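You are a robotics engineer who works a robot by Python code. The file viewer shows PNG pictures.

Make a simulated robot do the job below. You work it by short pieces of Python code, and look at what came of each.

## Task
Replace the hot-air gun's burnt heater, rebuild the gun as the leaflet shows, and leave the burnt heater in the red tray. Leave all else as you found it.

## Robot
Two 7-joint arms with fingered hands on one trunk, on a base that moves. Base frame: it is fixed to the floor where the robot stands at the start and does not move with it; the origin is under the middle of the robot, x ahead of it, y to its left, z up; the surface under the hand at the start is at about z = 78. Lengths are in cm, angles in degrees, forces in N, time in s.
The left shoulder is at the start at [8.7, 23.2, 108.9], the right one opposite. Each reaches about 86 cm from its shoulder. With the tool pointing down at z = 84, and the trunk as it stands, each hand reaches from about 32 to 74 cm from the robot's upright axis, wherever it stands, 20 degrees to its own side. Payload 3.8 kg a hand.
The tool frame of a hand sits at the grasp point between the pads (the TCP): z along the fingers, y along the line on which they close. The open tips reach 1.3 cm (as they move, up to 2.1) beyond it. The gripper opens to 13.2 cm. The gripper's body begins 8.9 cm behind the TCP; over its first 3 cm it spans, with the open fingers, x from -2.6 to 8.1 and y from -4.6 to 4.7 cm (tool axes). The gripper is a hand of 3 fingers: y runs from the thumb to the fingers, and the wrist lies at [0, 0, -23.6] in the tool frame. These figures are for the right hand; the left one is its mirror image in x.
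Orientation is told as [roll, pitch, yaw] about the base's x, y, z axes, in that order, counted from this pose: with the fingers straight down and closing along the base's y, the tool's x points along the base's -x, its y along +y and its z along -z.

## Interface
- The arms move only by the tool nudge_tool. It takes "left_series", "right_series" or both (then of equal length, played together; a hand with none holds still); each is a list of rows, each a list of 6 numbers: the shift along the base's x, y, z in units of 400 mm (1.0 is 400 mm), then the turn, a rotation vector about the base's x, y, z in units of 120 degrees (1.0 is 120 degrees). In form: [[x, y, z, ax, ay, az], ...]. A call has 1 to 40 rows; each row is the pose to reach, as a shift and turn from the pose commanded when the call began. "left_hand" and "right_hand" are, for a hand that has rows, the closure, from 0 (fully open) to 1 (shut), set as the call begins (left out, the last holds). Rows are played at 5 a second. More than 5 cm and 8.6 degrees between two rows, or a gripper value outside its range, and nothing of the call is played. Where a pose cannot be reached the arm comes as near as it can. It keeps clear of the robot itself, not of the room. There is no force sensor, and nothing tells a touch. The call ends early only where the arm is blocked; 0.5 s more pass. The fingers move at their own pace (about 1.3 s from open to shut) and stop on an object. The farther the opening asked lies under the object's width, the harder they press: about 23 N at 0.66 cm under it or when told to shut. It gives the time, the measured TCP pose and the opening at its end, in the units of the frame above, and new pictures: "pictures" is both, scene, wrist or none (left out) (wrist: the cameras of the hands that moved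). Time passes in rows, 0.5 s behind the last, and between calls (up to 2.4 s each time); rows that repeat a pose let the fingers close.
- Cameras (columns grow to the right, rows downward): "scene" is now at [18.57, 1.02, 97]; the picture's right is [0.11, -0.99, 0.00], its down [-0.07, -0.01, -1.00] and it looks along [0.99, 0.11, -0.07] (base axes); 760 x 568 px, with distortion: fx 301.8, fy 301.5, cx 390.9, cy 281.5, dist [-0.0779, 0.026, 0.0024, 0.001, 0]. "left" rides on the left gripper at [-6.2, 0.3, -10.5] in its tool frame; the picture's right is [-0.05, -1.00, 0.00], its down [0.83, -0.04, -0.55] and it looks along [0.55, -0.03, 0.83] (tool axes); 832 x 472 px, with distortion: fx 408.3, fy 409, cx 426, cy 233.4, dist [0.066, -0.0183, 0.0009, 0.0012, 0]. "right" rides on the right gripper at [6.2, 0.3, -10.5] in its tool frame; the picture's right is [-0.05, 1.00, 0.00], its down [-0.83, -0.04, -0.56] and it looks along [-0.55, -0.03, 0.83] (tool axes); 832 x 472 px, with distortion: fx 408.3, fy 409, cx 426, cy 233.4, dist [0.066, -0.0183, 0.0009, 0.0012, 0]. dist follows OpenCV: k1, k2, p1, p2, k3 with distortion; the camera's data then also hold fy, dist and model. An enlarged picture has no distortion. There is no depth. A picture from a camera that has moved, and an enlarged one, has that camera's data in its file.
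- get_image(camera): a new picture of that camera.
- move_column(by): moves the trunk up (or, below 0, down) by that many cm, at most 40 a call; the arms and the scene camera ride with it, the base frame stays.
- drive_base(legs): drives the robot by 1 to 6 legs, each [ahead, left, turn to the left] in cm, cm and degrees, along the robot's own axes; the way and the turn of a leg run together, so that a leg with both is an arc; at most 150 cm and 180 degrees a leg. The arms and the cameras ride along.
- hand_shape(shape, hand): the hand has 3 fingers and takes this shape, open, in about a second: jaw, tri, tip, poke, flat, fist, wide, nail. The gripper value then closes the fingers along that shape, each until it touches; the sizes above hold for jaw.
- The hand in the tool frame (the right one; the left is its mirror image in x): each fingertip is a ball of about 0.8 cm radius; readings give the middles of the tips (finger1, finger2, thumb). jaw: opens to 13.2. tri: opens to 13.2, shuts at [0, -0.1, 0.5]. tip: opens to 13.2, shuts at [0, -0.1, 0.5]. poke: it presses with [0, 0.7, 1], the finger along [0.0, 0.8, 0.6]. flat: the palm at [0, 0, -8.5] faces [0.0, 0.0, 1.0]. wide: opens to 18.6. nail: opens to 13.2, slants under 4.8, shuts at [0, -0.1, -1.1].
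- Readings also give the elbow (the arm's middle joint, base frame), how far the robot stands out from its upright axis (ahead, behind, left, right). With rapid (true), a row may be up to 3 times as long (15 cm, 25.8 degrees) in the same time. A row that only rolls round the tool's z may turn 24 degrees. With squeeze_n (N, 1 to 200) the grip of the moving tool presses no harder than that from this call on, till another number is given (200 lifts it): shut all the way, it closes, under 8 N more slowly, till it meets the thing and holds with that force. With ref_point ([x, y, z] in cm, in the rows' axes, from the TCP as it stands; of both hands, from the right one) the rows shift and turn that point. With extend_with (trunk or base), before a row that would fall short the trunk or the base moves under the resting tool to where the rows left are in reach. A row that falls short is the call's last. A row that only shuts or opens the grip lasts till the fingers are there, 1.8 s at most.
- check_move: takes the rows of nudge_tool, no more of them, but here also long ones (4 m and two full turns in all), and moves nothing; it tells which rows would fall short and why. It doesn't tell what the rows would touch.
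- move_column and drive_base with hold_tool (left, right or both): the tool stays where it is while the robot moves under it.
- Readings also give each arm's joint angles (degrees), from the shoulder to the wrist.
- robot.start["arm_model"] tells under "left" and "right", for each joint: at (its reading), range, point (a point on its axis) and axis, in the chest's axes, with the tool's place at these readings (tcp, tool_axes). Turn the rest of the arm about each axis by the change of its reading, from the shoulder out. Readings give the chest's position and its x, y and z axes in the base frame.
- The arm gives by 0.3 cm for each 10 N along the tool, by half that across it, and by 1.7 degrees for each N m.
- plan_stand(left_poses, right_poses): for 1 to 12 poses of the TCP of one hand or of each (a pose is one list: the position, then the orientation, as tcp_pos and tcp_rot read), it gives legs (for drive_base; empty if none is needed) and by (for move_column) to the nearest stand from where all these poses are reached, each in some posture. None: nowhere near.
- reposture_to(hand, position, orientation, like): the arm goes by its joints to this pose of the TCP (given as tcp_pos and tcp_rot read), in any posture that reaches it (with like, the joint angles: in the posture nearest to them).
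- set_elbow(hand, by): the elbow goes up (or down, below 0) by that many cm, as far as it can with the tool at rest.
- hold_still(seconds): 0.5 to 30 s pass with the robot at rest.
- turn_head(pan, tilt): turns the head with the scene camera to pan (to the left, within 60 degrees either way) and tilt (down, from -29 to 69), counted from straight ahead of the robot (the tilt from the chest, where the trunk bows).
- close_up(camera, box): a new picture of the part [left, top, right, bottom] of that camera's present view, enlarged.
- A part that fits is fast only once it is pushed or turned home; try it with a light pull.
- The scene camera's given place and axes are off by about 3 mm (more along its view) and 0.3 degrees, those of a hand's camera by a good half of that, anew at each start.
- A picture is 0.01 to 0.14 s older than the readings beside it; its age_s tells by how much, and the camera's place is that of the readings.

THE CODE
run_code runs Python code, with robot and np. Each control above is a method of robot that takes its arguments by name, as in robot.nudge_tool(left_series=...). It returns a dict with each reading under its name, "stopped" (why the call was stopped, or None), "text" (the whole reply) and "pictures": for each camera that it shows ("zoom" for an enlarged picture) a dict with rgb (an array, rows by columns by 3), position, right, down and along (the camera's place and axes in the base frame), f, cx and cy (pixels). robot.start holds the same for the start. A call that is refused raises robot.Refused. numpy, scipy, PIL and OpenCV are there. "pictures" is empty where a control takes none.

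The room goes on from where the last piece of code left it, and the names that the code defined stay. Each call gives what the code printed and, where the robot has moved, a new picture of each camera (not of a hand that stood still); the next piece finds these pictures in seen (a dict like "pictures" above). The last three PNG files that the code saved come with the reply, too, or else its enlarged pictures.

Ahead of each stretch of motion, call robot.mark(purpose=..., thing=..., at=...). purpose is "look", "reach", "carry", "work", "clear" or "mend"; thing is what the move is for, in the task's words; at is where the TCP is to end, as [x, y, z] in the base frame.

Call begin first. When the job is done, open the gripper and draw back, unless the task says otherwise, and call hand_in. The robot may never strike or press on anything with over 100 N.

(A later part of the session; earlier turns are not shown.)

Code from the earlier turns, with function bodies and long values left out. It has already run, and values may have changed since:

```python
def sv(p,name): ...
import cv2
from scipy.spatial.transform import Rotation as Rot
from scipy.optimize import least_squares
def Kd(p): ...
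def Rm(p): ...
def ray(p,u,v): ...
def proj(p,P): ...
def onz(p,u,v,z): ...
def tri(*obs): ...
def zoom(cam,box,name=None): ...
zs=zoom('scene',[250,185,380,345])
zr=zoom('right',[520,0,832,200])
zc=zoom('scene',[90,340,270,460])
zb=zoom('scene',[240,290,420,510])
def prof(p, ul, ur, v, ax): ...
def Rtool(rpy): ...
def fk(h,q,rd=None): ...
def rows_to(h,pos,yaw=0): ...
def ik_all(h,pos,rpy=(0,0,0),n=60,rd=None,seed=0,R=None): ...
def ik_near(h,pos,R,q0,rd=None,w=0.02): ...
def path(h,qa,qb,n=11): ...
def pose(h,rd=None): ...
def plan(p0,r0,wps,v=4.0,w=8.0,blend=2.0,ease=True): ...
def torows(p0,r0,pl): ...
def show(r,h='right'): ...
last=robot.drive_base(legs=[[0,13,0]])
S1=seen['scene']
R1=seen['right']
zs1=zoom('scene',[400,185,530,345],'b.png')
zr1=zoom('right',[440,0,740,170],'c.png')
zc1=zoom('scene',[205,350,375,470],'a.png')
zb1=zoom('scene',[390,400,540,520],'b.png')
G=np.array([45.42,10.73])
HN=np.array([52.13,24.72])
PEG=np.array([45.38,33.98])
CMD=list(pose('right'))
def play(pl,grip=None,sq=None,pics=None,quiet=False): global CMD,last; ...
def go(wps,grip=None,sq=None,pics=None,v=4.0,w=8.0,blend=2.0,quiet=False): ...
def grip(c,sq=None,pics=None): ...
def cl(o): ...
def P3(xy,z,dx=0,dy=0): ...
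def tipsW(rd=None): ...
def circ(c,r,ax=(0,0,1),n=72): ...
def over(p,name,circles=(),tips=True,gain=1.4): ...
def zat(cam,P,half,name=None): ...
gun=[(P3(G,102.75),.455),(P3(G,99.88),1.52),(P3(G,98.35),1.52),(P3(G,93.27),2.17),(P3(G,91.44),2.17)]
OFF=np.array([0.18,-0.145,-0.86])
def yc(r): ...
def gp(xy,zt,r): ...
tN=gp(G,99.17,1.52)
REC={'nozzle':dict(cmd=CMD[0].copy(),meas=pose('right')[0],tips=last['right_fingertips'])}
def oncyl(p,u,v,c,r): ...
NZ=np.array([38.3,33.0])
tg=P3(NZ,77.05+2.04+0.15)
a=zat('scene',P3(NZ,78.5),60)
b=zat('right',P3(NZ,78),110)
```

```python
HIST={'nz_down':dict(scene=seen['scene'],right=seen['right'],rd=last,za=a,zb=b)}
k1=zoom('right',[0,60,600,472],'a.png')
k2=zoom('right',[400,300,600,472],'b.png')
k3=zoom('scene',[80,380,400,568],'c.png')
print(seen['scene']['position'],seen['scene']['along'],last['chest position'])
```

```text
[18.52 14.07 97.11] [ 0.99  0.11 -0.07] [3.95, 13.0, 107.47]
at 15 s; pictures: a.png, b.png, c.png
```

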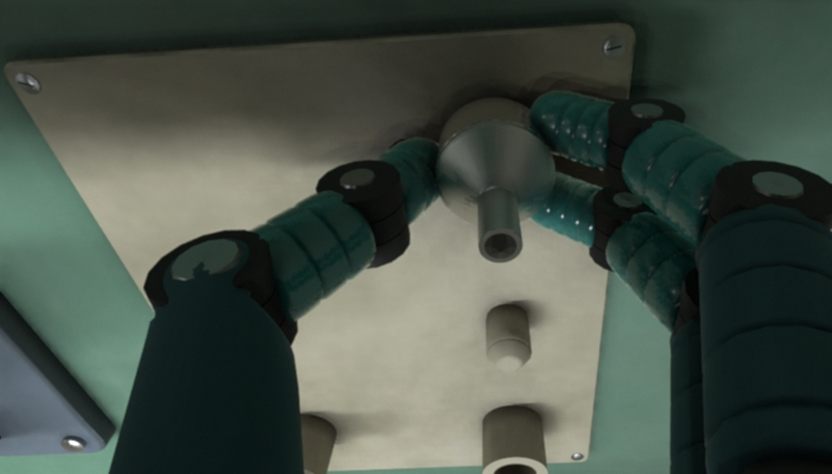

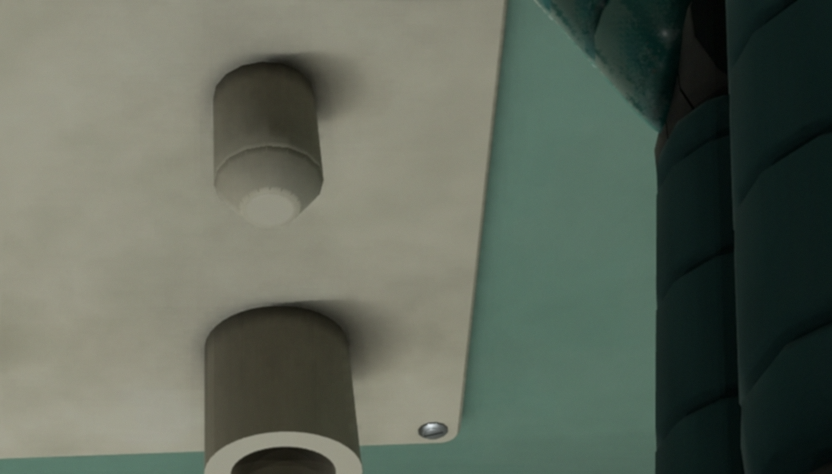

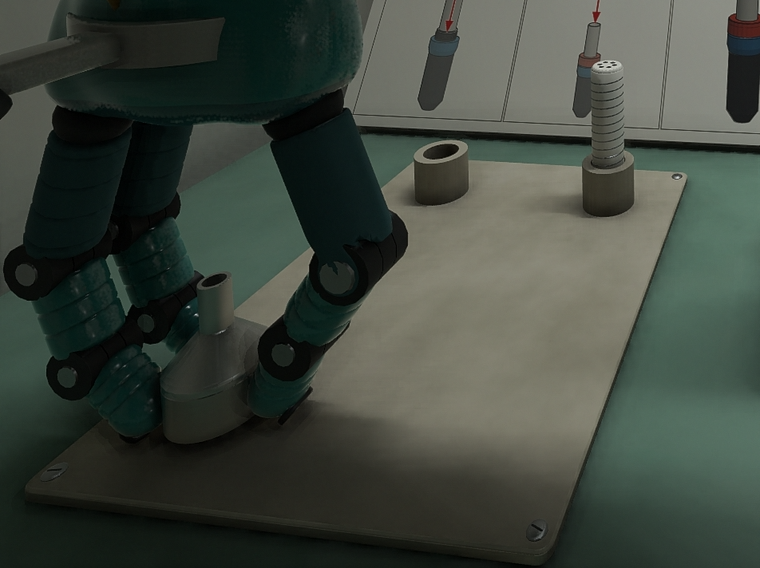

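```python
OBS=[]  # (cam, pose id, name, origin, dir, Rcam, stand)
def add(cam,pid,p,stand=1,**kw):
    for n,(u,v) in kw.items():
        o,d=ray(p,u,v); OBS.append((cam,pid,n,o,d,Rm(p),stand))
add('s','s0',zs,0,tip=(379,52)); add('s','s0',zc,0,cup=(331,260),heater=(592,118),peg=(116,382),BBR=(741,303)); add('s','s0',zb,0,SFR=(434,485),SFL=(217,466),SBR=(483,341))
add('w','w0',zr,0,tip=(680,260),cup=(776,221),BBR=(467,285),BBL=(773,267),SFR=(219,23),SFL=(398,12),SBR=(191,231))
add('w','w1',zr1,tip=(318,341),cup=(730,279),heater=(552,334),peg=(781,98),BBR=(396,351),BBL=(751,331),SFR=(57,50),SFL=(265,37),SBR=(61,290))
add('s','s1',zs1,tip=(372,34)); add('s','s1',zc1,cup=(262,244),heater=(577,78),peg=(105,386),BBR=(710,290)); add('s','s1',zb1,SFR=(583,436),SFL=(147,398),SBR=(474,149),SBL=(158,129))
add('w','w3',k1,BFL=(612,46),BFR=(27,83),SBL=(73,443)); add('w','w3',k2,peg=(269,207),BBL=(432,430)); add('w','w3',b,nz=(437,425))
add('s','s3',a,nz=(309,106)); add('s','s3',k3,BFL=(53,471),BFR=(537,530),BBR=(677,176),heater=(607,65),cup=(441,150))
KNOWN={}
def un(v): v=np.array(v,float); return v/np.linalg.norm(v)
so=np.array([18.55,14.1,96.76]); wo=np.array([39.17,10.82,110.8])
for i,(X,Tt) in enumerate(zip([[44.4,14.1,99.34],[46.82,14.14,99.34],[45.58,6.81,99.34]],[[44.11,14.13,99.73],[46.50,14.2,99.72],[45.3,6.93,99.85]])):
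    KNOWN['t%d'%i]=np.array(Tt); OBS.append(('s','s2','t%d'%i,so,un(X-so),Rm(S1),1)); OBS.append(('w','w2','t%d'%i,wo,un(X-wo),Rm(R1),1))
X=np.array([45.42,10.72,102.76]); OBS.append(('w','w2','tip',wo,un(X-wo),Rm(R1),1)); OBS.append(('s','s2','tip',so,un(X+[0,.02,.03]-so),Rm(S1),1))
def BA(verbose=True):
    names=sorted({o[2] for o in OBS}); pids=sorted({o[1] for o in OBS}); ni={n:i for i,n in enumerate(names)}; pi={n:i for i,n in enumerate(pids)}
    X0=[]
    for n in names:
        A=np.eye(3)*1e-6;bb=np.zeros(3)
        for o in OBS:
            if o[2]==n: M=np.eye(3)-np.outer(o[4],o[4]);A+=M;bb+=M@o[3]
        X0.append(np.linalg.solve(A,bb))
    nP=len(pids)
    def unpack(x): return {'s':(x[0:3],x[3:6]),'w':(x[6:9],x[9:12])},x[12:15],x[15:15+6*nP].reshape(-1,6),x[15+6*nP:].reshape(-1,3)
    def f(x):
        C,od,PP,X=unpack(x); r=[x[0:3]/[.3,.3,.5],x[3:6]/.3,x[6:9]/[.17,.17,.25],x[9:12]/.17,od/[.5,.5,.3],(PP/[.04,.04,.04,.04,.04,.04]).ravel()]
        for n,v in KNOWN.items(): r.append((X[ni[n]]-v)/0.08)
        for cam,pid,n,o,d,R,st in OBS:
            dt,dw=C[cam]; pp=PP[pi[pid]]; o2=o+R.T@dt+pp[:3]; d2=d+np.cross(np.radians(R.T@dw+pp[3:]),d)
            if st==0:
                w=np.radians([0,0,od[2]]); o2=o2+np.cross(w,o2)+[od[0],od[1],0]; d2=d2+np.cross(w,d2)
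            e=X[ni[n]]-o2; L=np.linalg.norm(e); r.append(np.cross(e,d2)/np.hypot(0.025,0.0008*L))
        return np.concatenate(r)
    s=least_squares(f,np.r_[np.zeros(15+6*nP),np.ravel(X0)]); C,od,PP,X=unpack(s.x)
    sd=np.sqrt(np.diag(np.linalg.inv(s.jac.T@s.jac)))
    if verbose:
        print('cost',s.cost,C,od,'sd',sd[:15])
        for n in names: print(n,X[ni[n]],sd[15+6*nP+3*ni[n]:][:3])
    return C,{n:X[ni[n]] for n in names}
CAL,PT=BA()
```

```text
cost 11.501278596436721 {'s': (array([ 0.18, -0.39,  0.48]), array([ 0.29, -0.22, -0.13])), 'w': (array([ 0.11, -0.05, -0.18]), array([ 0.09, -0.04,  0.04]))} [-0.02 -0.09 -0.02] sd [0.09 0.1  0.09 0.18 0.16 0.1  0.06 0.06 0.08 0.12 0.1  0.1  0.06 0.1
 0.1 ]
BBL [54.54 36.4  78.35] [0.11 0.08 0.09]
BBR [54.62 21.46 78.35] [0.1  0.07 0.09]
BFL [35.46 36.26 78.45] [0.08 0.08 0.12]
BFR [35.56 21.34 78.42] [0.08 0.07 0.09]
SBL [50.89 14.66 79.02] [0.11 0.07 0.09]
SBR [51.01  7.04 78.97] [0.09 0.07 0.09]
SFL [42.15 14.62 78.96] [0.08 0.06 0.09]
SFR [42.16  6.98 78.98] [0.09 0.06 0.09]
cup [51.53 33.42 80.57] [0.1  0.09 0.1 ]
heater [51.62 24.41 85.53] [0.1  0.07 0.08]
nz [38.04 33.27 82.83] [0.09 0.07 0.1 ]
peg [45.04 33.38 80.32] [0.09 0.07 0.08]
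t0 [44.14 14.1  99.75] [0.05 0.05 0.05]
t1 [46.5  14.14 99.75] [0.05 0.05 0.05]
t2 [45.28  7.   99.77] [0.05 0.05 0.05]
tip [ 45.14  10.81 103.09] [0.06 0.05 0.06]
at 15 s; pictures: none, as the robot has not moved
```

```python
def cal(p,cam):
    if p.get('cal'): return p
    dt,dw=CAL['s' if cam=='scene' else 'w']; R=Rm(p); q=dict(p); q['raw']=p; q['cal']=True
    q['position']=np.array(p['position'])+R.T@dt
    R2=R@Rot.from_rotvec(R.T@dw,degrees=True).as_matrix().T
    q['right'],q['down'],q['along']=R2; return q
def zat(cam,P,half,name=None):
    base=cal(robot.get_image(camera=cam)['pictures'][cam],cam); u,v=proj(base,P)[0]; H,W=base['rgb'].shape[:2]
    hw=half*W/H; l=np.clip(u-hw,0,W-2*hw); t=np.clip(v-half,0,H-2*half)
    return cal(zoom(cam,[l,t,l+2*hw,t+2*half],name),cam)
G=PT['tip'][:2].copy(); HN=PT['heater'][:2].copy(); PEG=PT['peg'][:2].copy(); ZB=78.3
c1=cal(zs1,'scene')
for nm,aa in dict(tip=(353,391,35),cone_bot=(308,434,153),noz_bot=(307,433,214),tube=(315.5,420.5,300),ringtop=(278,456,418),ringbot=(277.5,455,490),blue=(278,453,500)).items(): print(nm,prof(c1,*aa,G))
c2=cal(zc1,'scene'); print(oncyl(c2,580,365,HN,1.3),oncyl(c2,106,488,PEG,0.75))
print(prof(c2,547,609,90,HN),prof(c2,68,143,420,PEG))
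a=zat('scene',P3(G,92.5),45); over(a,'a.png',[],tips=False,gain=1.8); HIST['ring_orig']=a
r=robot.check_move(right_series=[[0,0,0.02*k/40,0,0,23.9*k/120] for k in range(1,4)]); print(r['text'])
```

```text
tip dia 0.88 off 0.00 z 103.07
cone_bot dia 2.95 off -0.00 z 100.26
noz_bot dia 2.96 off -0.00 z 98.80
tube dia 2.48 off 0.00 z 96.73
ringtop dia 4.23 off 0.01 z 93.86
ringbot dia 4.23 off -0.00 z 92.09
blue dia 4.18 off 0.01 z 91.84
[50.38 24.02 78.36] [44.4  32.98 78.39]
dia 1.62 off -0.02 z 85.22 dia 1.47 off 0.01 z 79.55
every row is in reach
right fingertips at the last pose, as now bent (base frame): [[36.1, 32.4, 78.8], [37.0, 34.6, 78.8], [39.9, 32.4, 79.0]]
at 15 s; pictures: scene, a.png
```

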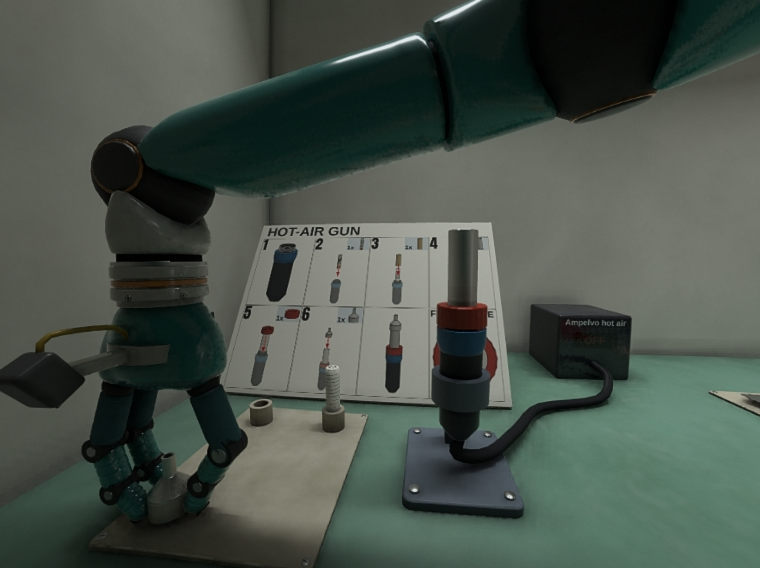

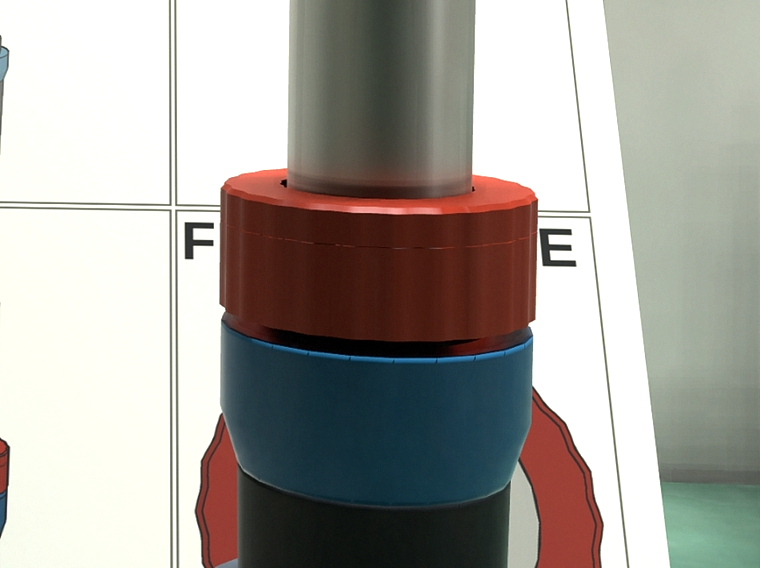

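```python
def Y(a): return Rot.from_euler('z',a,degrees=True)
robot.mark(purpose='clear',thing='nozzle',at=list(P3(NZ,85)))
pl=[(P3(NZ,79.8),Y(0)),(P3(NZ,79.85),Y(0))]
play(pl,grip=cl(6.0),pics='both')
REC['nozzle']['down']=cal(last['pictures']['right'],'right'),cal(last['pictures']['scene'],'scene')
za=zat('scene',P3(NZ,80),60); zw=zat('right',P3(NZ,80),110); REC['nozzle']['z']=(za,zw)
over(za,'a.png',[],tips=True,gain=2); over(zw,'b.png',[],tips=True)
ZR=93.67
robot.mark(purpose='reach',thing='red ring nut',at=list(P3(G,ZR)))
pl=plan(CMD[0],CMD[1],[(P3(NZ,85),Y(-10),3),([42,22,102],Y(-90)),(P3(G,103.5),Y(-140)),(P3(G,ZR),Y(-170),2.2)],v=4,w=8.4)
print(len(pl),robot.check_move(right_series=torows(CMD[0],CMD[1],pl))['text'])
play(pl)
a=zat('scene',P3(G,94),70); over(a,'c.png',[(P3(G,93.86),2.115),(P3(G,92.09),2.115)],gain=1.8)
```

```text
t 15.7 pos [38.29 32.95 79.83] err [-0.01 -0.05 -0.02] rot [0.0, 0.0, -0.2] rerr [ 0.   0.  -0.2] open 3.01 
  tips [[1.17, 2.27, 0.47], [-1.18, 2.12, 0.61], [-0.05, -2.29, 0.45]] q [126.9, 5.9, -90.7, 75.9, 100.1, -74.5, 4.9]
24 every row is in reach
right fingertips at the last pose, as now bent (base frame): [[46.9, 7.3, 93.2], [44.5, 7.2, 93.2], [44.4, 14.3, 93.3]]
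t 21.1 pos [45.04 10.77 93.64] err [-0.1  -0.04 -0.03] rot [0.1, -0.2, -169.9] rerr [-0.13  0.18  0.1 ] open 6.0 
  tips [[1.24, 3.82, 0.57], [-1.25, 3.75, 0.51], [-0.07, -3.89, 0.38]] q [148.9, 47.1, -107.6, 103.8, 121.8, -69.1, 154.4]
at 21 s; pictures: scene, right, a.png, b.png, c.png
```

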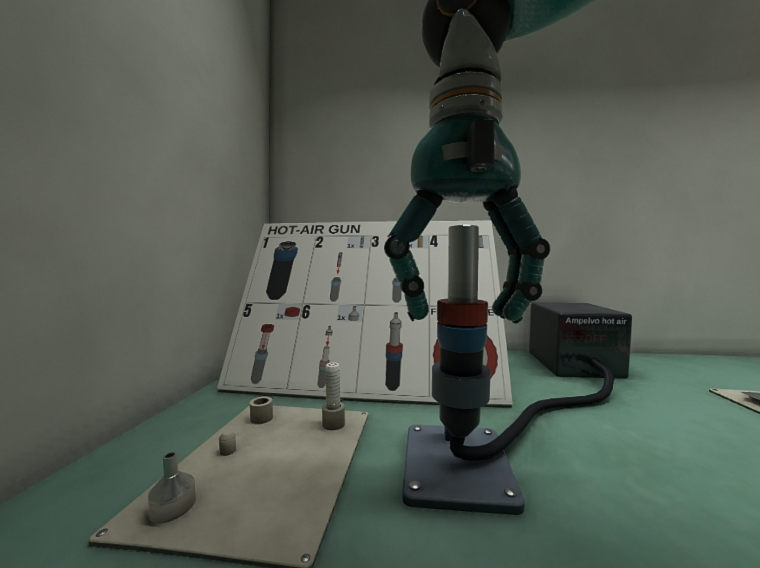

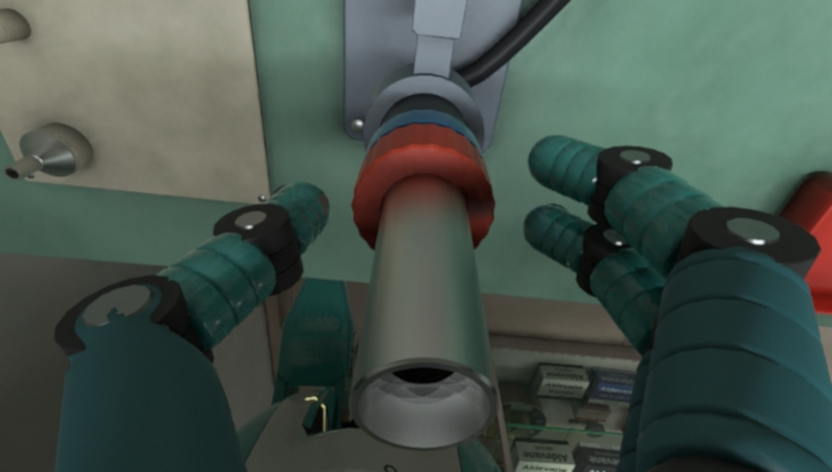

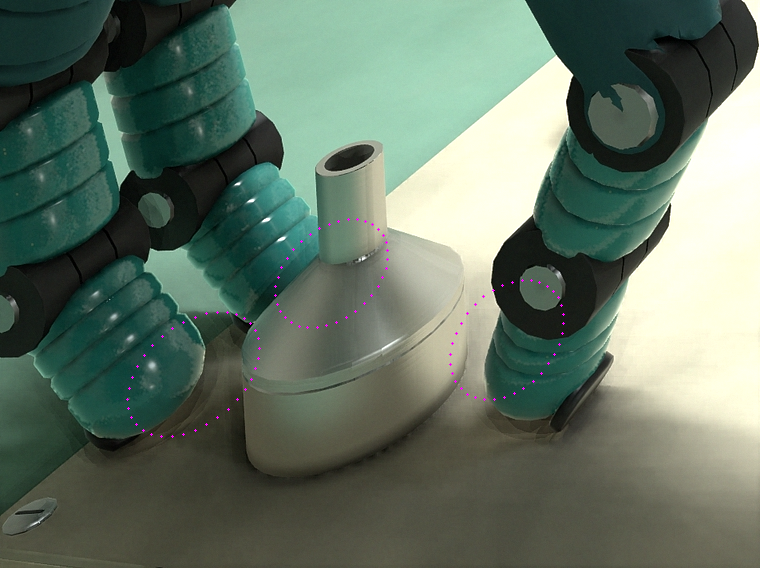

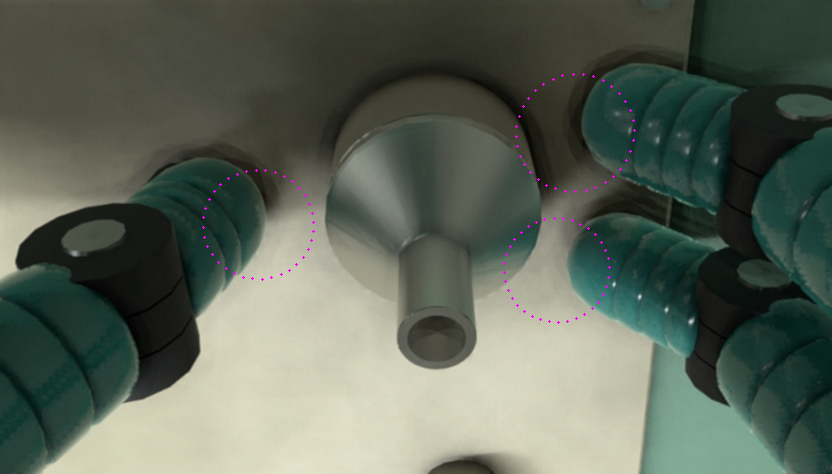

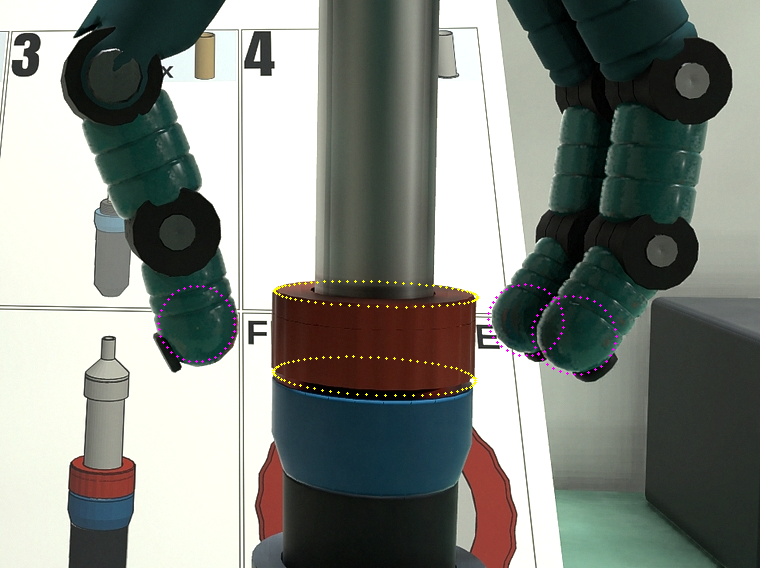

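```python
NZt,e=tri((za,350,156),(zw,437,338)); print('nozzle tip',NZt,e); REC['nozzle']['at']=NZt
b=zat('right',P3(G,97),180); over(b,'b.png',[(P3(G,93.86),2.115),(P3(G,92.09),2.115),(P3(G,100.2),1.24)])
a=zat('scene',P3(G,99),40); over(a,'a.png',[(P3(G,100.2),1.24)],tips=False,gain=1.8)
```

```text
nozzle tip [38.14 33.24 82.51] [0.01, 0.01]
at 21 s; pictures: b.png, a.png
```

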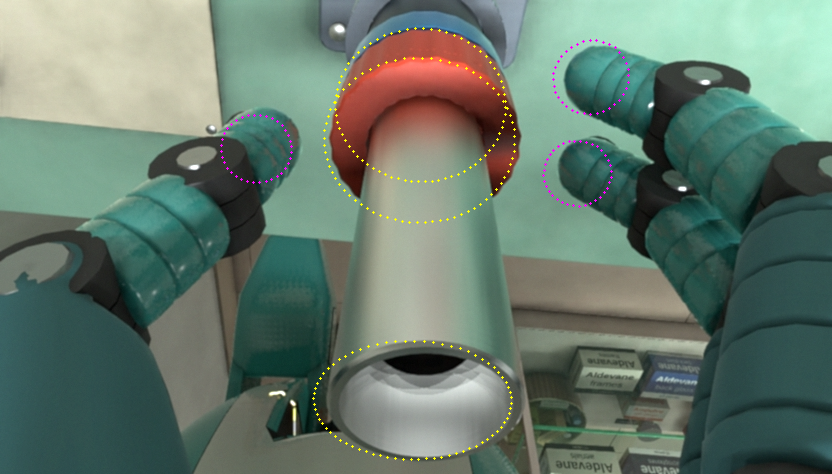

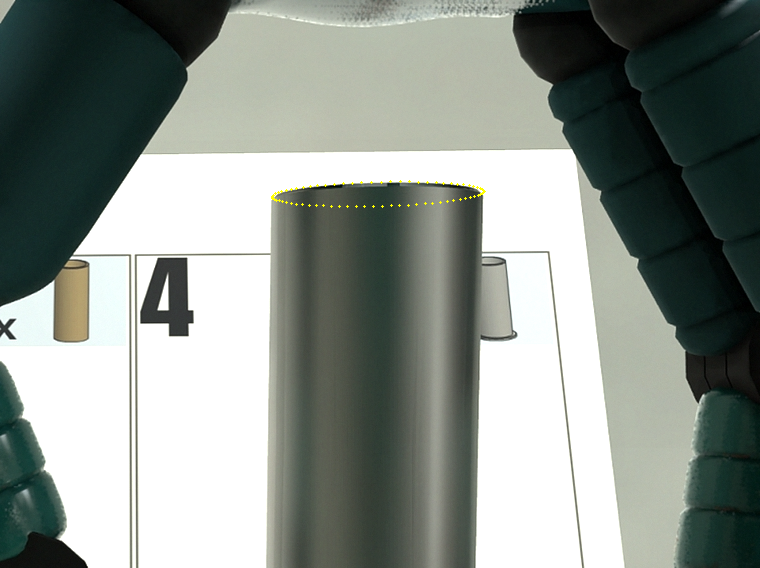

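```python
def roll(a0,a1,p0,p1,vmax=22,acc=7):
    tot=abs(a1-a0); n=2
    while True:
        st=np.array([min(vmax,acc*(k+1),acc*1.3*(n-k)) for k in range(n)],float)
        if st.sum()>=tot: break
        n+=1
    s=np.cumsum(st)/st.sum()
    return [(np.array(p0)+(np.array(p1)-np.array(p0))*t,Y(a0+(a1-a0)*t)) for t in s]
def torows(p0,r0,pl):
    rows=[];prev=np.zeros(3)
    for p,r in pl:
        rv=(r*r0.inv()).as_rotvec(degrees=True); n=np.linalg.norm(rv)
        if np.linalg.norm(prev)>120:
            u=rv/n if n>1e-6 else un(prev)
            rv=min([u*(n+360*k) for k in (-1,0,1)],key=lambda c:np.linalg.norm(c-prev))
        prev=rv; rows.append([float(x) for x in np.r_[(p-p0)/40,rv/120]])
    return rows
robot.mark(purpose='work',thing='red ring nut',at=list(P3(G,ZR+0.2)))
grip(1.0,sq=25)
pl=roll(-170,150,P3(G,ZR),P3(G,ZR+0.2)); rw=torows(CMD[0],CMD[1],pl); print([round(r[5]*120) for r in rw])
print(robot.check_move(right_series=rw)['text'])
play(pl)
a=zat('scene',P3(G,92.5),45); over(a,'a.png',[(P3(G,93.86),2.115),(P3(G,92.09),2.115)],tips=False,gain=1.8)
```

```text
t 22.8 pos [45.05 10.75 93.67] err [-0.09 -0.06 -0.  ] rot [0.0, -0.2, -169.8] rerr [-0.04  0.2   0.2 ] open 3.4 
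  tips [[1.23, 2.3, 0.43], [-1.24, 2.19, 0.51], [0.04, -2.8, 0.44]] q [149.0, 47.2, -107.6, 103.8, 121.8, -69.1, 154.3]
[7, 20, 40, 61, 83, 104, 125, 146, 167, 188, 209, 230, 252, 273, 294, 311, 320]
every row is in reach
right fingertips at the last pose, as now bent (base frame): [[45.0, 8.2, 93.4], [42.9, 9.4, 93.4], [46.5, 13.2, 93.5]]
t 26.7 pos [45.04 10.8  93.78] err [-0.1  -0.01 -0.09] rot [0.1, -0.2, 150.4] rerr [0.01 0.22 0.4 ] open 3.43 
  tips [[1.23, 2.3, 0.43], [-1.24, 2.19, 0.51], [0.01, -2.77, 0.27]] q [123.2, 47.4, -73.0, 103.8, 103.3, -93.0, -156.0]
at 27 s; pictures: scene, right, a.png
```

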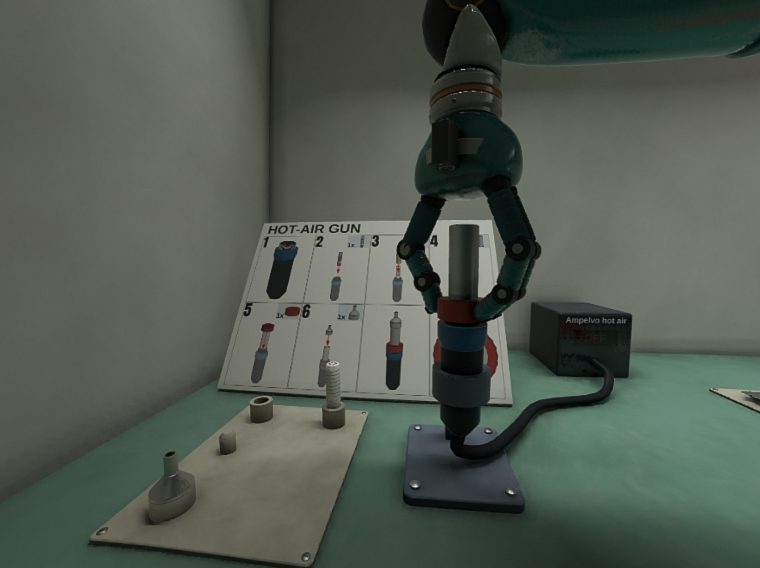

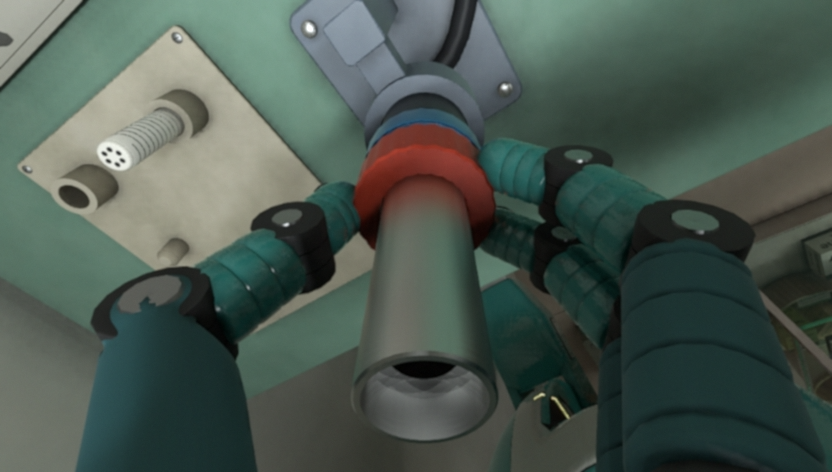

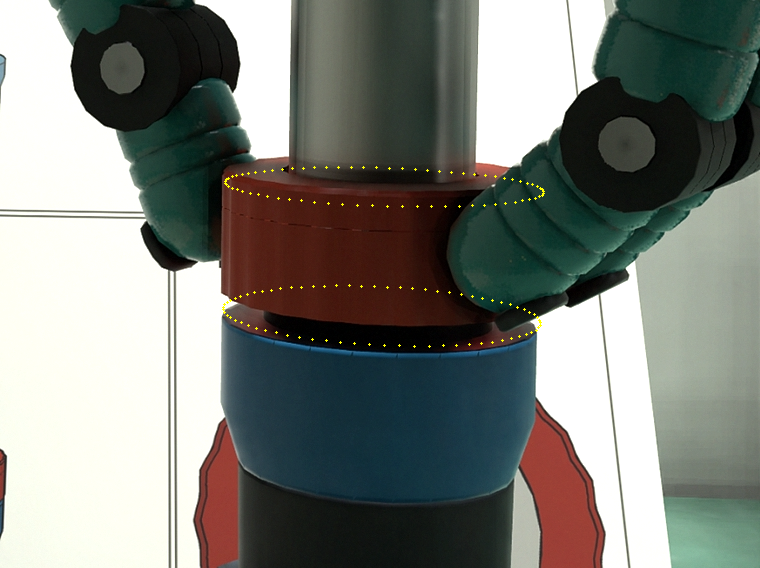

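```python
def gap(name=None):
    a=zat('scene',P3(G,92.5),45); over(a,name or 'a.png',[],tips=False,gain=1.8)
    return gapof(a)
def gapof(a):
    im=cv2.GaussianBlur(a['rgb'].astype(float),(0,0),0.8); o=a['position']; d=un(G-o[:2]); n=np.array([-d[1],d[0]]); out=[]
    for ang in (-15,0,15,30):
        xy=G+2.1*(-d*np.cos(np.radians(ang))+n*np.sin(np.radians(ang))); zz=np.arange(91.0,94.6,0.005)
        uv=proj(a,np.c_[np.tile(xy,(len(zz),1)),zz]).astype(np.float32); c=cv2.remap(im,uv[:,:1],uv[:,1:],cv2.INTER_LINEAR)[:,0]
        bl=c[:,2]-c[:,0]; rd=c[:,0]-c[:,2]
        zb=zz[np.argmax(bl<0.5*np.median(bl[:80]))]; ref=np.median(rd[(zz>93.2)&(zz<93.5)]); i=np.searchsorted(zz,93.2)
        while i>0 and rd[i]>0.5*ref: i-=1
        out.append(zz[i]-zb)
    return np.array(out)
print('orig',gapof(cal(HIST['ring_orig'],'scene')),'now',gapof(a))
TURN=320
def stroke(a_from,a_to,z0,z1,op=5.6,sq=25):
    # let go, wind back to a_from, grip, turn to a_to
    cur=YAW[0]
    pl=[(CMD[0].copy(),CMD[1])]*3+roll(cur,a_from,CMD[0],P3(G,z0),vmax=23.5,acc=10)
    play(pl,grip=cl(op),quiet=True); grip(1.0,sq=sq)
    play(roll(a_from,a_to,P3(G,z0),P3(G,z1),vmax=23,acc=8)); YAW[0]=a_to
YAW=[150]
robot.mark(purpose='work',thing='red ring nut',at=list(P3(G,ZR+0.55)))
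stroke(-178,160,ZR+0.14,ZR+0.55); TURN+=338
print(gap())
```

```text
orig [0.19 0.19 0.19 0.18] now [0.32 0.32 0.32 0.32]
t 33.4 pos [45.02 10.79 93.74] err [-0.12 -0.02 -0.07] rot [0.0, 0.1, -178.0] rerr [ 0.  -0.1  0. ] open 3.54 
  tips [[1.2, 2.31, 0.49], [-1.23, 2.33, 0.47], [0.03, -2.9, 0.3]] q [150.0, 46.9, -108.9, 103.9, 122.5, -68.0, 162.1]
t 37.2 pos [45.12 10.74 93.93] err [-0.02 -0.07 -0.29] rot [0.3, -0.1, 160.2] rerr [-0.25  0.2   0.2 ] open 3.46 
  tips [[1.24, 2.13, 0.51], [-1.11, 2.23, 0.48], [0.03, -2.9, 0.3]] q [122.1, 46.8, -71.7, 103.4, 102.5, -94.3, -165.6]
[0.47 0.46 0.46 0.45]
at 37 s; pictures: scene, right, a.png
```

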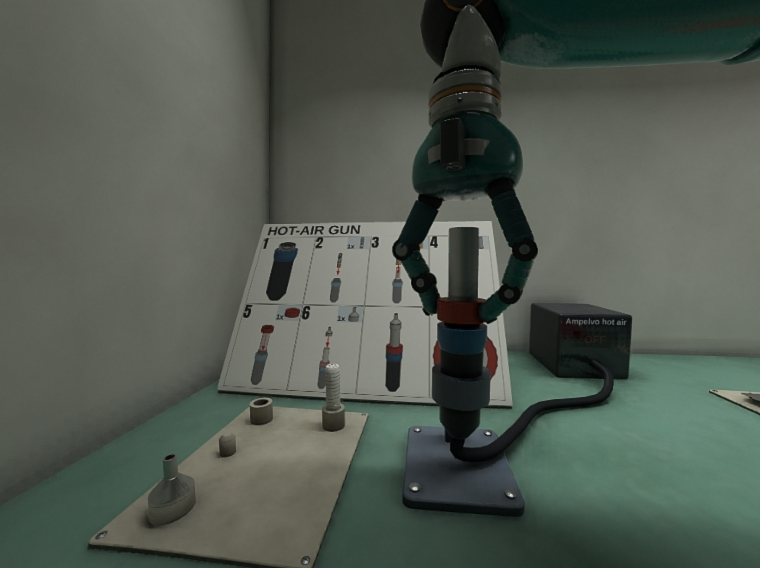

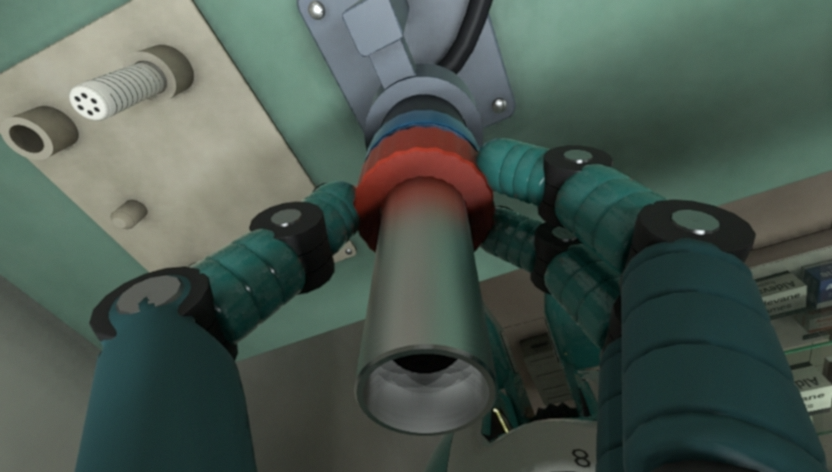

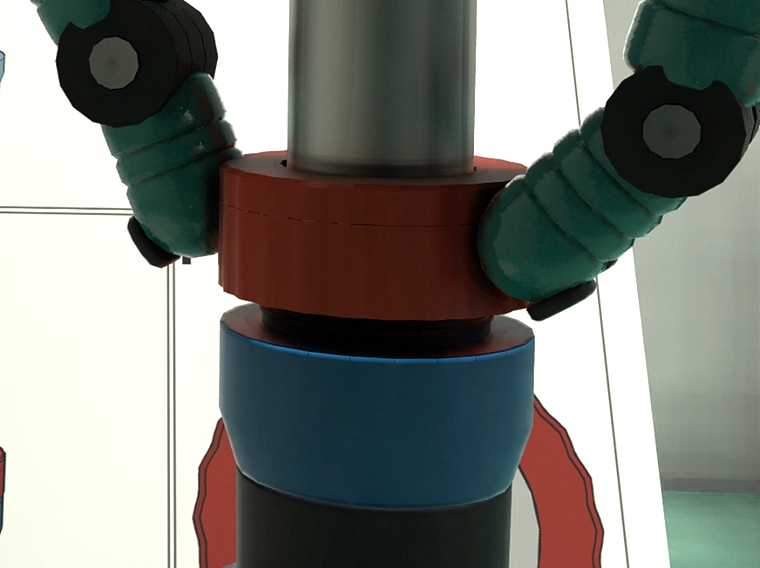

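```python
robot.mark(purpose='work',thing='red ring nut',at=list(P3(G,ZR+0.7)))
stroke(-178,160,ZR+0.28,ZR+0.7); TURN+=338
print(gap())
```

```text
t 44.0 pos [45.09 10.79 93.92] err [-0.05 -0.02 -0.03] rot [-0.1, -0.1, -178.0] rerr [ 0.1  0.1 -0. ] open 3.46 
  tips [[1.19, 2.27, 0.45], [-1.21, 2.31, 0.55], [0.0, -2.75, 0.4]] q [150.2, 47.0, -108.6, 103.7, 122.9, -68.6, 161.8]
t 47.9 pos [45.   10.83 94.16] err [-0.14  0.02 -0.21] rot [0.0, -0.1, 160.2] rerr [0.03 0.09 0.2 ] open 3.34 
  tips [[1.19, 2.27, 0.45], [-1.21, 2.31, 0.55], [0.0, -2.75, 0.4]] q [122.5, 47.1, -71.0, 103.6, 102.8, -94.7, -165.4]
[0.6 0.6 0.6 0.6]
at 48 s; pictures: scene, a.png
```

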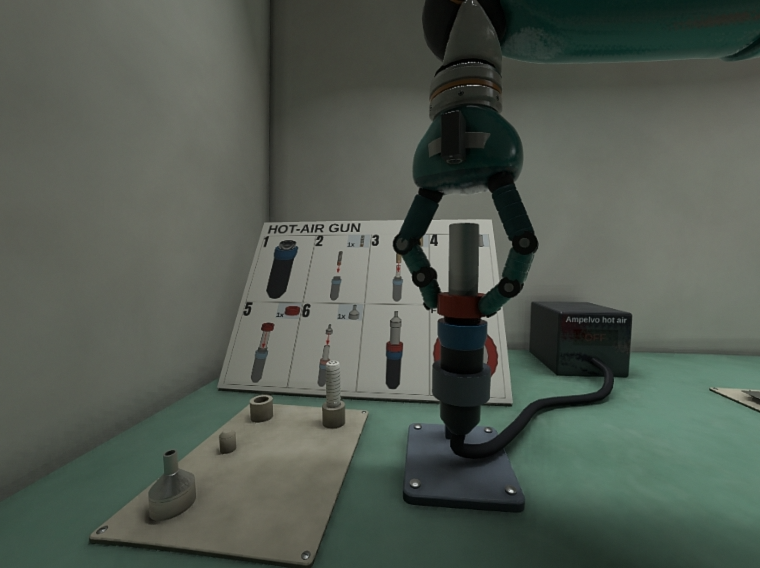

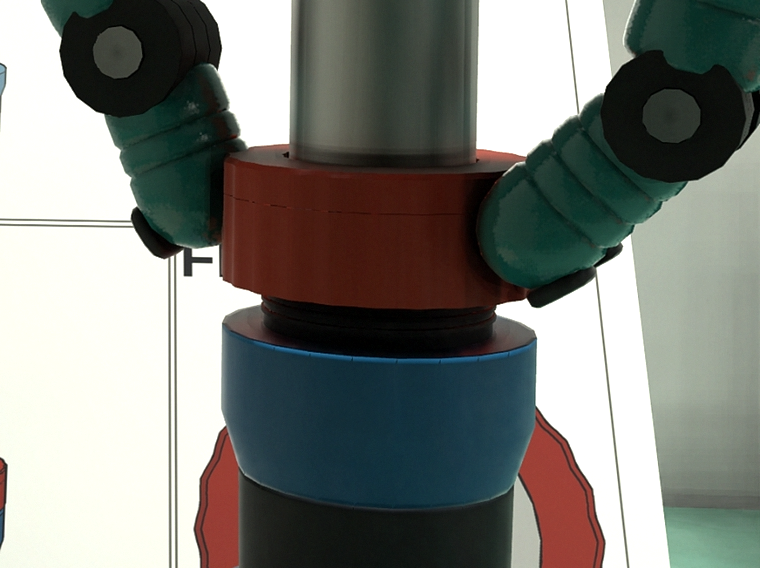

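```python
robot.mark(purpose='work',thing='red ring nut',at=list(P3(G,ZR+0.85)))
stroke(-178,160,ZR+0.42,ZR+0.85); TURN+=338
print(gap())
```

```text
t 54.5 pos [45.03 10.9  94.05] err [-0.11  0.09 -0.04] rot [-0.3, -0.2, -178.2] rerr [ 0.29  0.21 -0.2 ] open 3.31 
  tips [[1.2, 2.42, 0.51], [-1.24, 2.31, 0.51], [0.01, -2.76, 0.39]] q [149.5, 47.3, -107.7, 103.6, 122.5, -69.2, 162.3]
t 58.3 pos [45.15 10.8  94.61] err [ 0.01 -0.01  0.09] rot [0.0, -0.1, 160.0] rerr [0.03 0.09 0.  ] open 3.3 
  tips [[1.2, 2.42, 0.51], [-1.24, 2.31, 0.51], [0.03, -2.58, 0.38]] q [122.0, 46.9, -70.4, 103.3, 102.7, -95.3, -165.5]
[1.06 1.08 1.08 1.06]
at 58 s; pictures: scene, right, a.png
```

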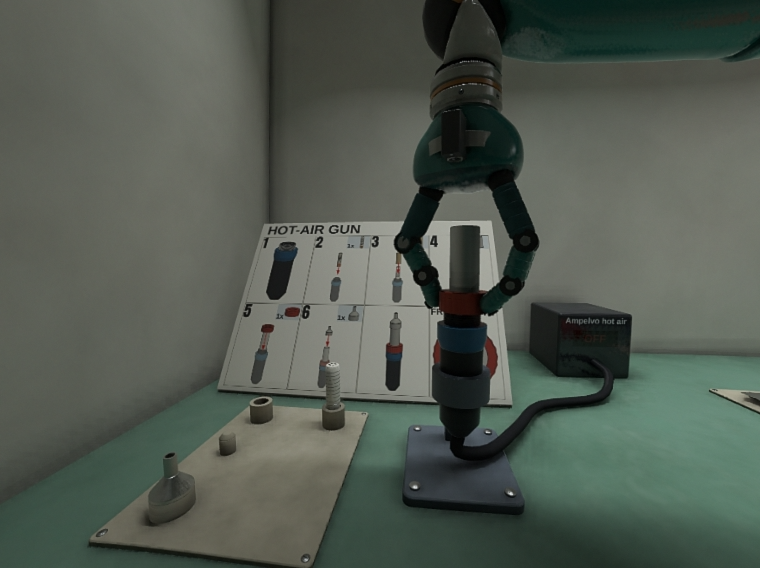

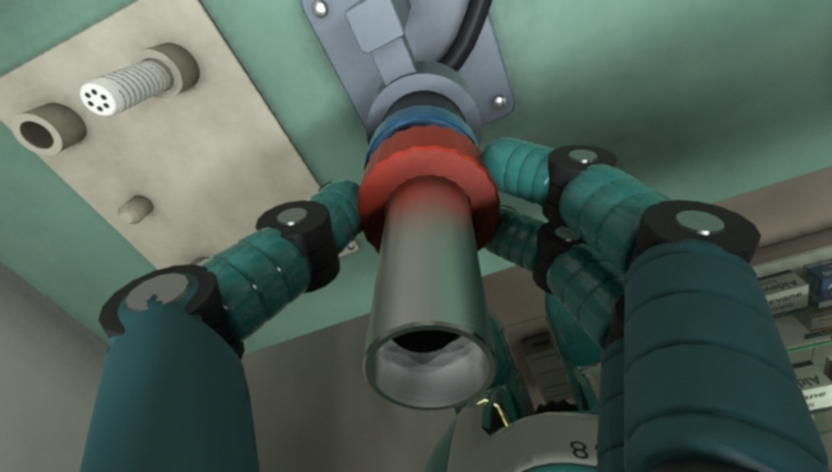

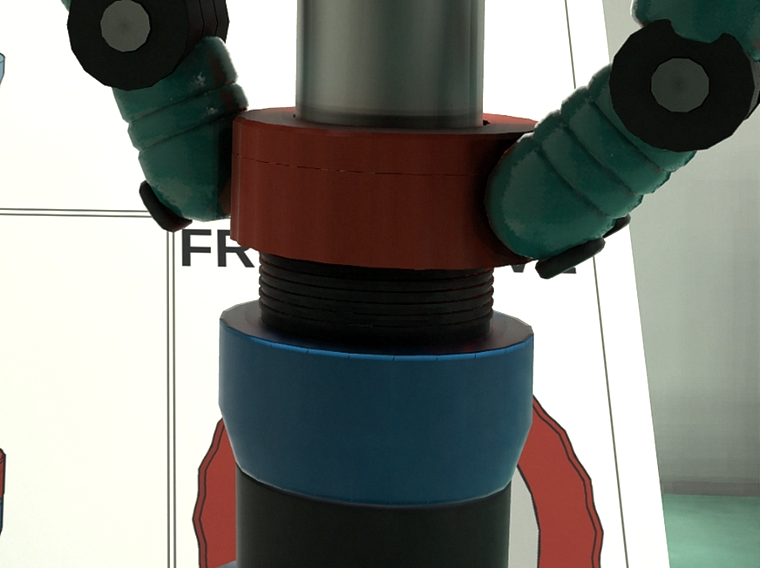

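```python
REC['ring']=dict(turn=TURN)
tg=P3(G,102.9,0.03,0.09)
robot.mark(purpose='carry',thing='red ring nut',at=list(tg))
go([(P3(G,95.0,0.03,0.09),None,0.5),(tg,None,1.3)],blend=1.0)
a=zat('scene',P3(G,97),80); over(a,'a.png',[],tips=False,gain=1.8)
b=zat('right',P3(G,101),110); over(b,'b.png',[],tips=False)
```

```text
t 60.5 pos [ 45.02  10.72 102.95] err [-0.15 -0.18  0.05] rot [0.0, -0.1, 159.7] rerr [ 0.03  0.09 -0.3 ] open 3.29 
  tips [[1.24, 2.28, 0.48], [-1.24, 2.31, 0.51], [0.03, -2.58, 0.38]] q [128.9, 46.5, -66.0, 96.6, 109.3, -102.9, -167.4]
at 61 s; pictures: scene, right, a.png, b.png
```

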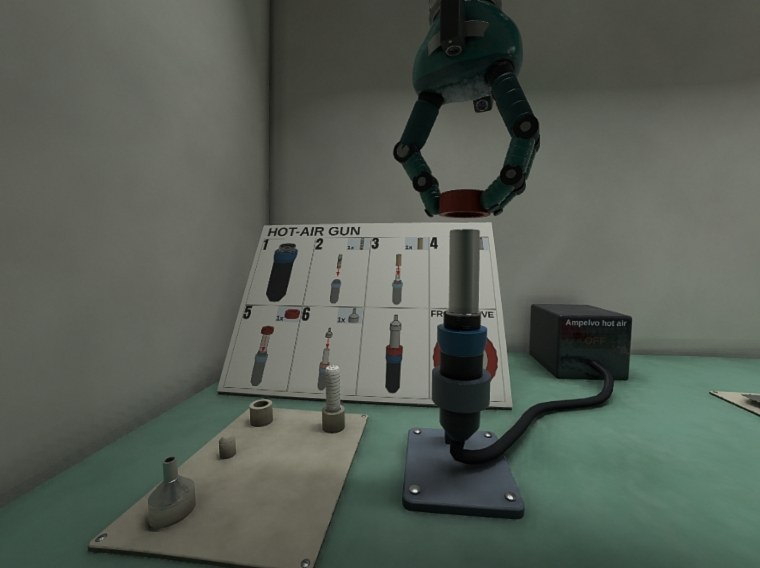

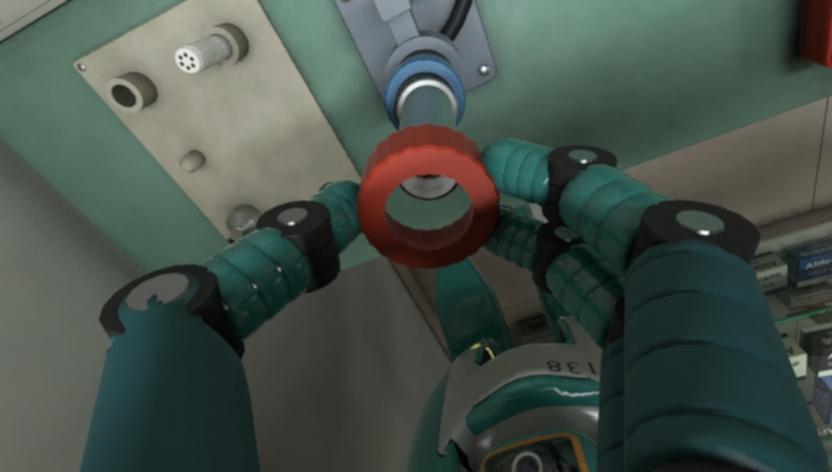

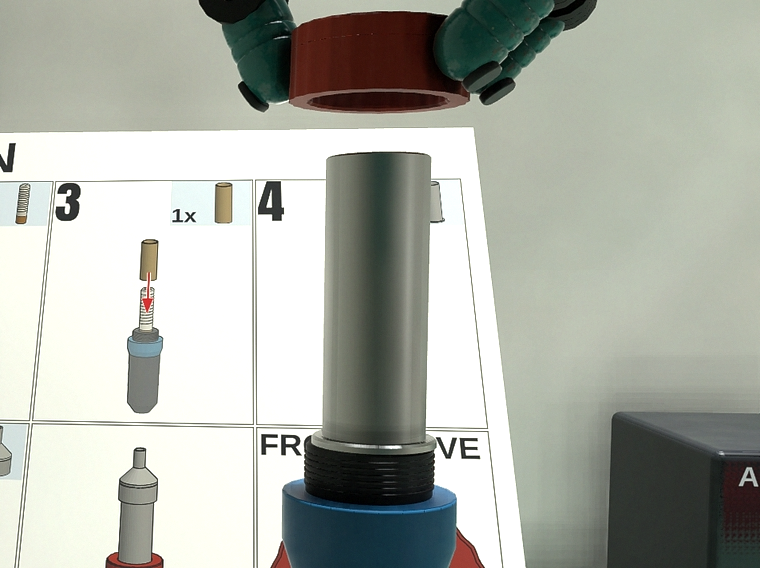

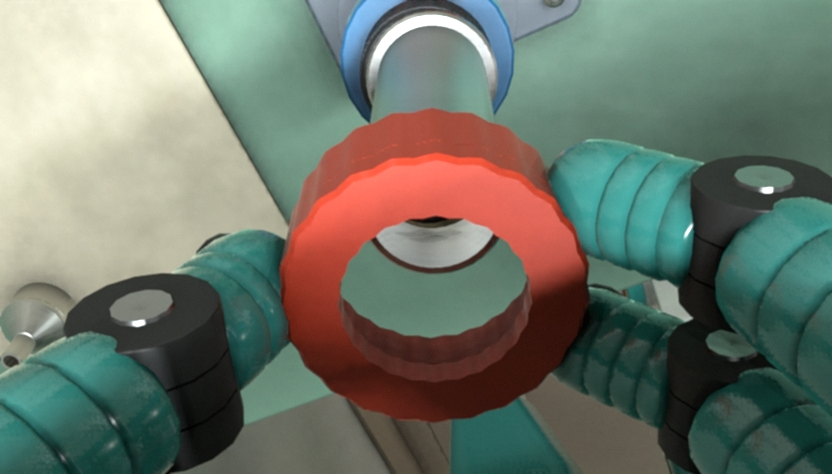

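```python
print('tube top',prof(a,326.5,431,157,G),'tube low',prof(a,322.5,426,425,G),'flange',prof(a,311.5,436,439,G),'neck',prof(a,304,434,470,G),'blue',prof(a,283,457,495,G))
HIST['ring_up']=(a,b)
RG=np.array([38.6,25.6]); tg=P3(RG,79.97)
robot.mark(purpose='carry',thing='red ring nut',at=list(tg))
go([([43,19,102.5],Y(140)),(P3(RG,86),Y(85)),(tg,Y(80),1.5)])
a=zat('scene',P3(RG,79.5),55); over(a,'a.png',[(P3(RG,ZB),2.115)],gain=2.0)
```

```text
tube top dia 2.46 off -0.08 z 100.19 tube low dia 2.48 off -0.08 z 93.65 flange dia 2.98 off -0.07 z 93.30 neck dia 3.13 off 0.04 z 92.53 blue dia 4.18 off 0.02 z 91.92
t 64.0 pos [38.51 25.55 79.99] err [-0.09 -0.05  0.02] rot [0.2, 0.2, 80.1] rerr [-0.16  0.23  0.1 ] open 3.29 
  tips [[1.24, 2.28, 0.48], [-1.24, 2.31, 0.51], [0.03, -2.58, 0.38]] q [123.4, 19.4, -88.9, 93.4, 95.2, -75.8, -70.9]
at 64 s; pictures: scene, right, a.png
```

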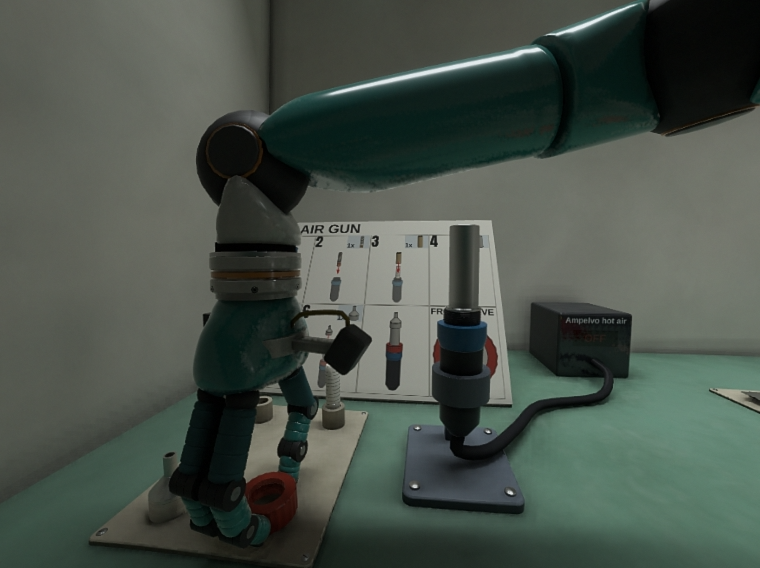

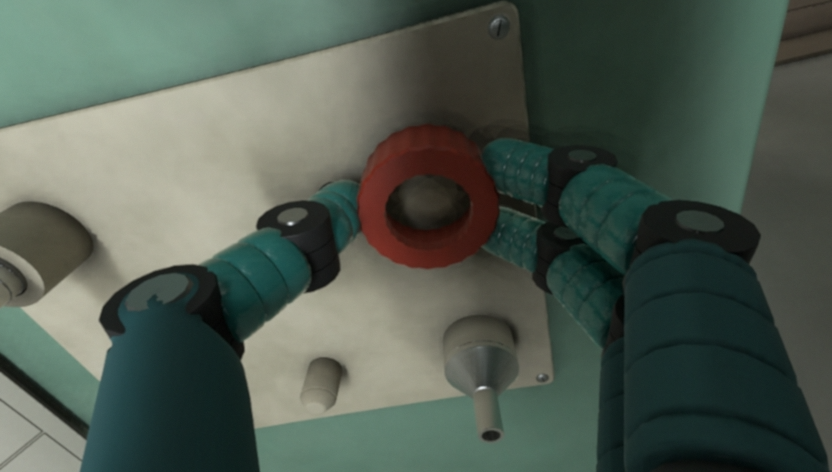

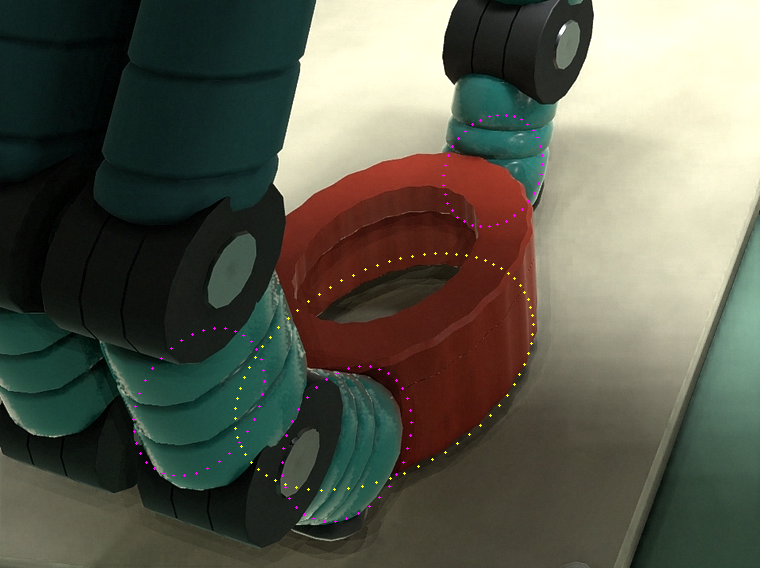

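```python
robot.mark(purpose='clear',thing='red ring nut',at=list(P3(RG,85)))
tg=np.array([45.16,10.53,99.5])
play([(CMD[0].copy(),CMD[1])]*3,grip=cl(5.2),quiet=True)
zw=zat('right',P3(RG,80),110); REC['ring']['z']=zw; REC['ring']['cmd']=CMD[0].copy()
robot.mark(purpose='reach',thing='steel tube',at=list(tg))
go([(P3(RG,85),Y(76),3),([42.5,19,102.5],Y(25)),(P3(tg,103.3),Y(0)),(tg,None,1.8)],grip=cl(4.2))
tube=[(P3([45.10,10.70],100.2),1.24),(P3([45.10,10.70],93.3),1.5),(P3(G,91.85),2.09)]
a=zat('scene',P3(G,97),70); over(a,'a.png',tube,gain=1.8)
b=zat('right',P3(G,97),110); over(b,'b.png',tube)
```

```text
t 69.2 pos [45.18 10.57 99.49] err [ 0.02  0.04 -0.01] rot [0.0, 0.0, 0.2] rerr [0.  0.  0.2] open 4.18 
  tips [[1.28, 2.9, 0.49], [-1.22, 2.66, 0.51], [-0.01, -3.03, 0.42]] q [138.9, 50.3, -85.1, 100.4, 115.7, -87.9, -11.6]
at 69 s; pictures: scene, right, a.png, b.png
```

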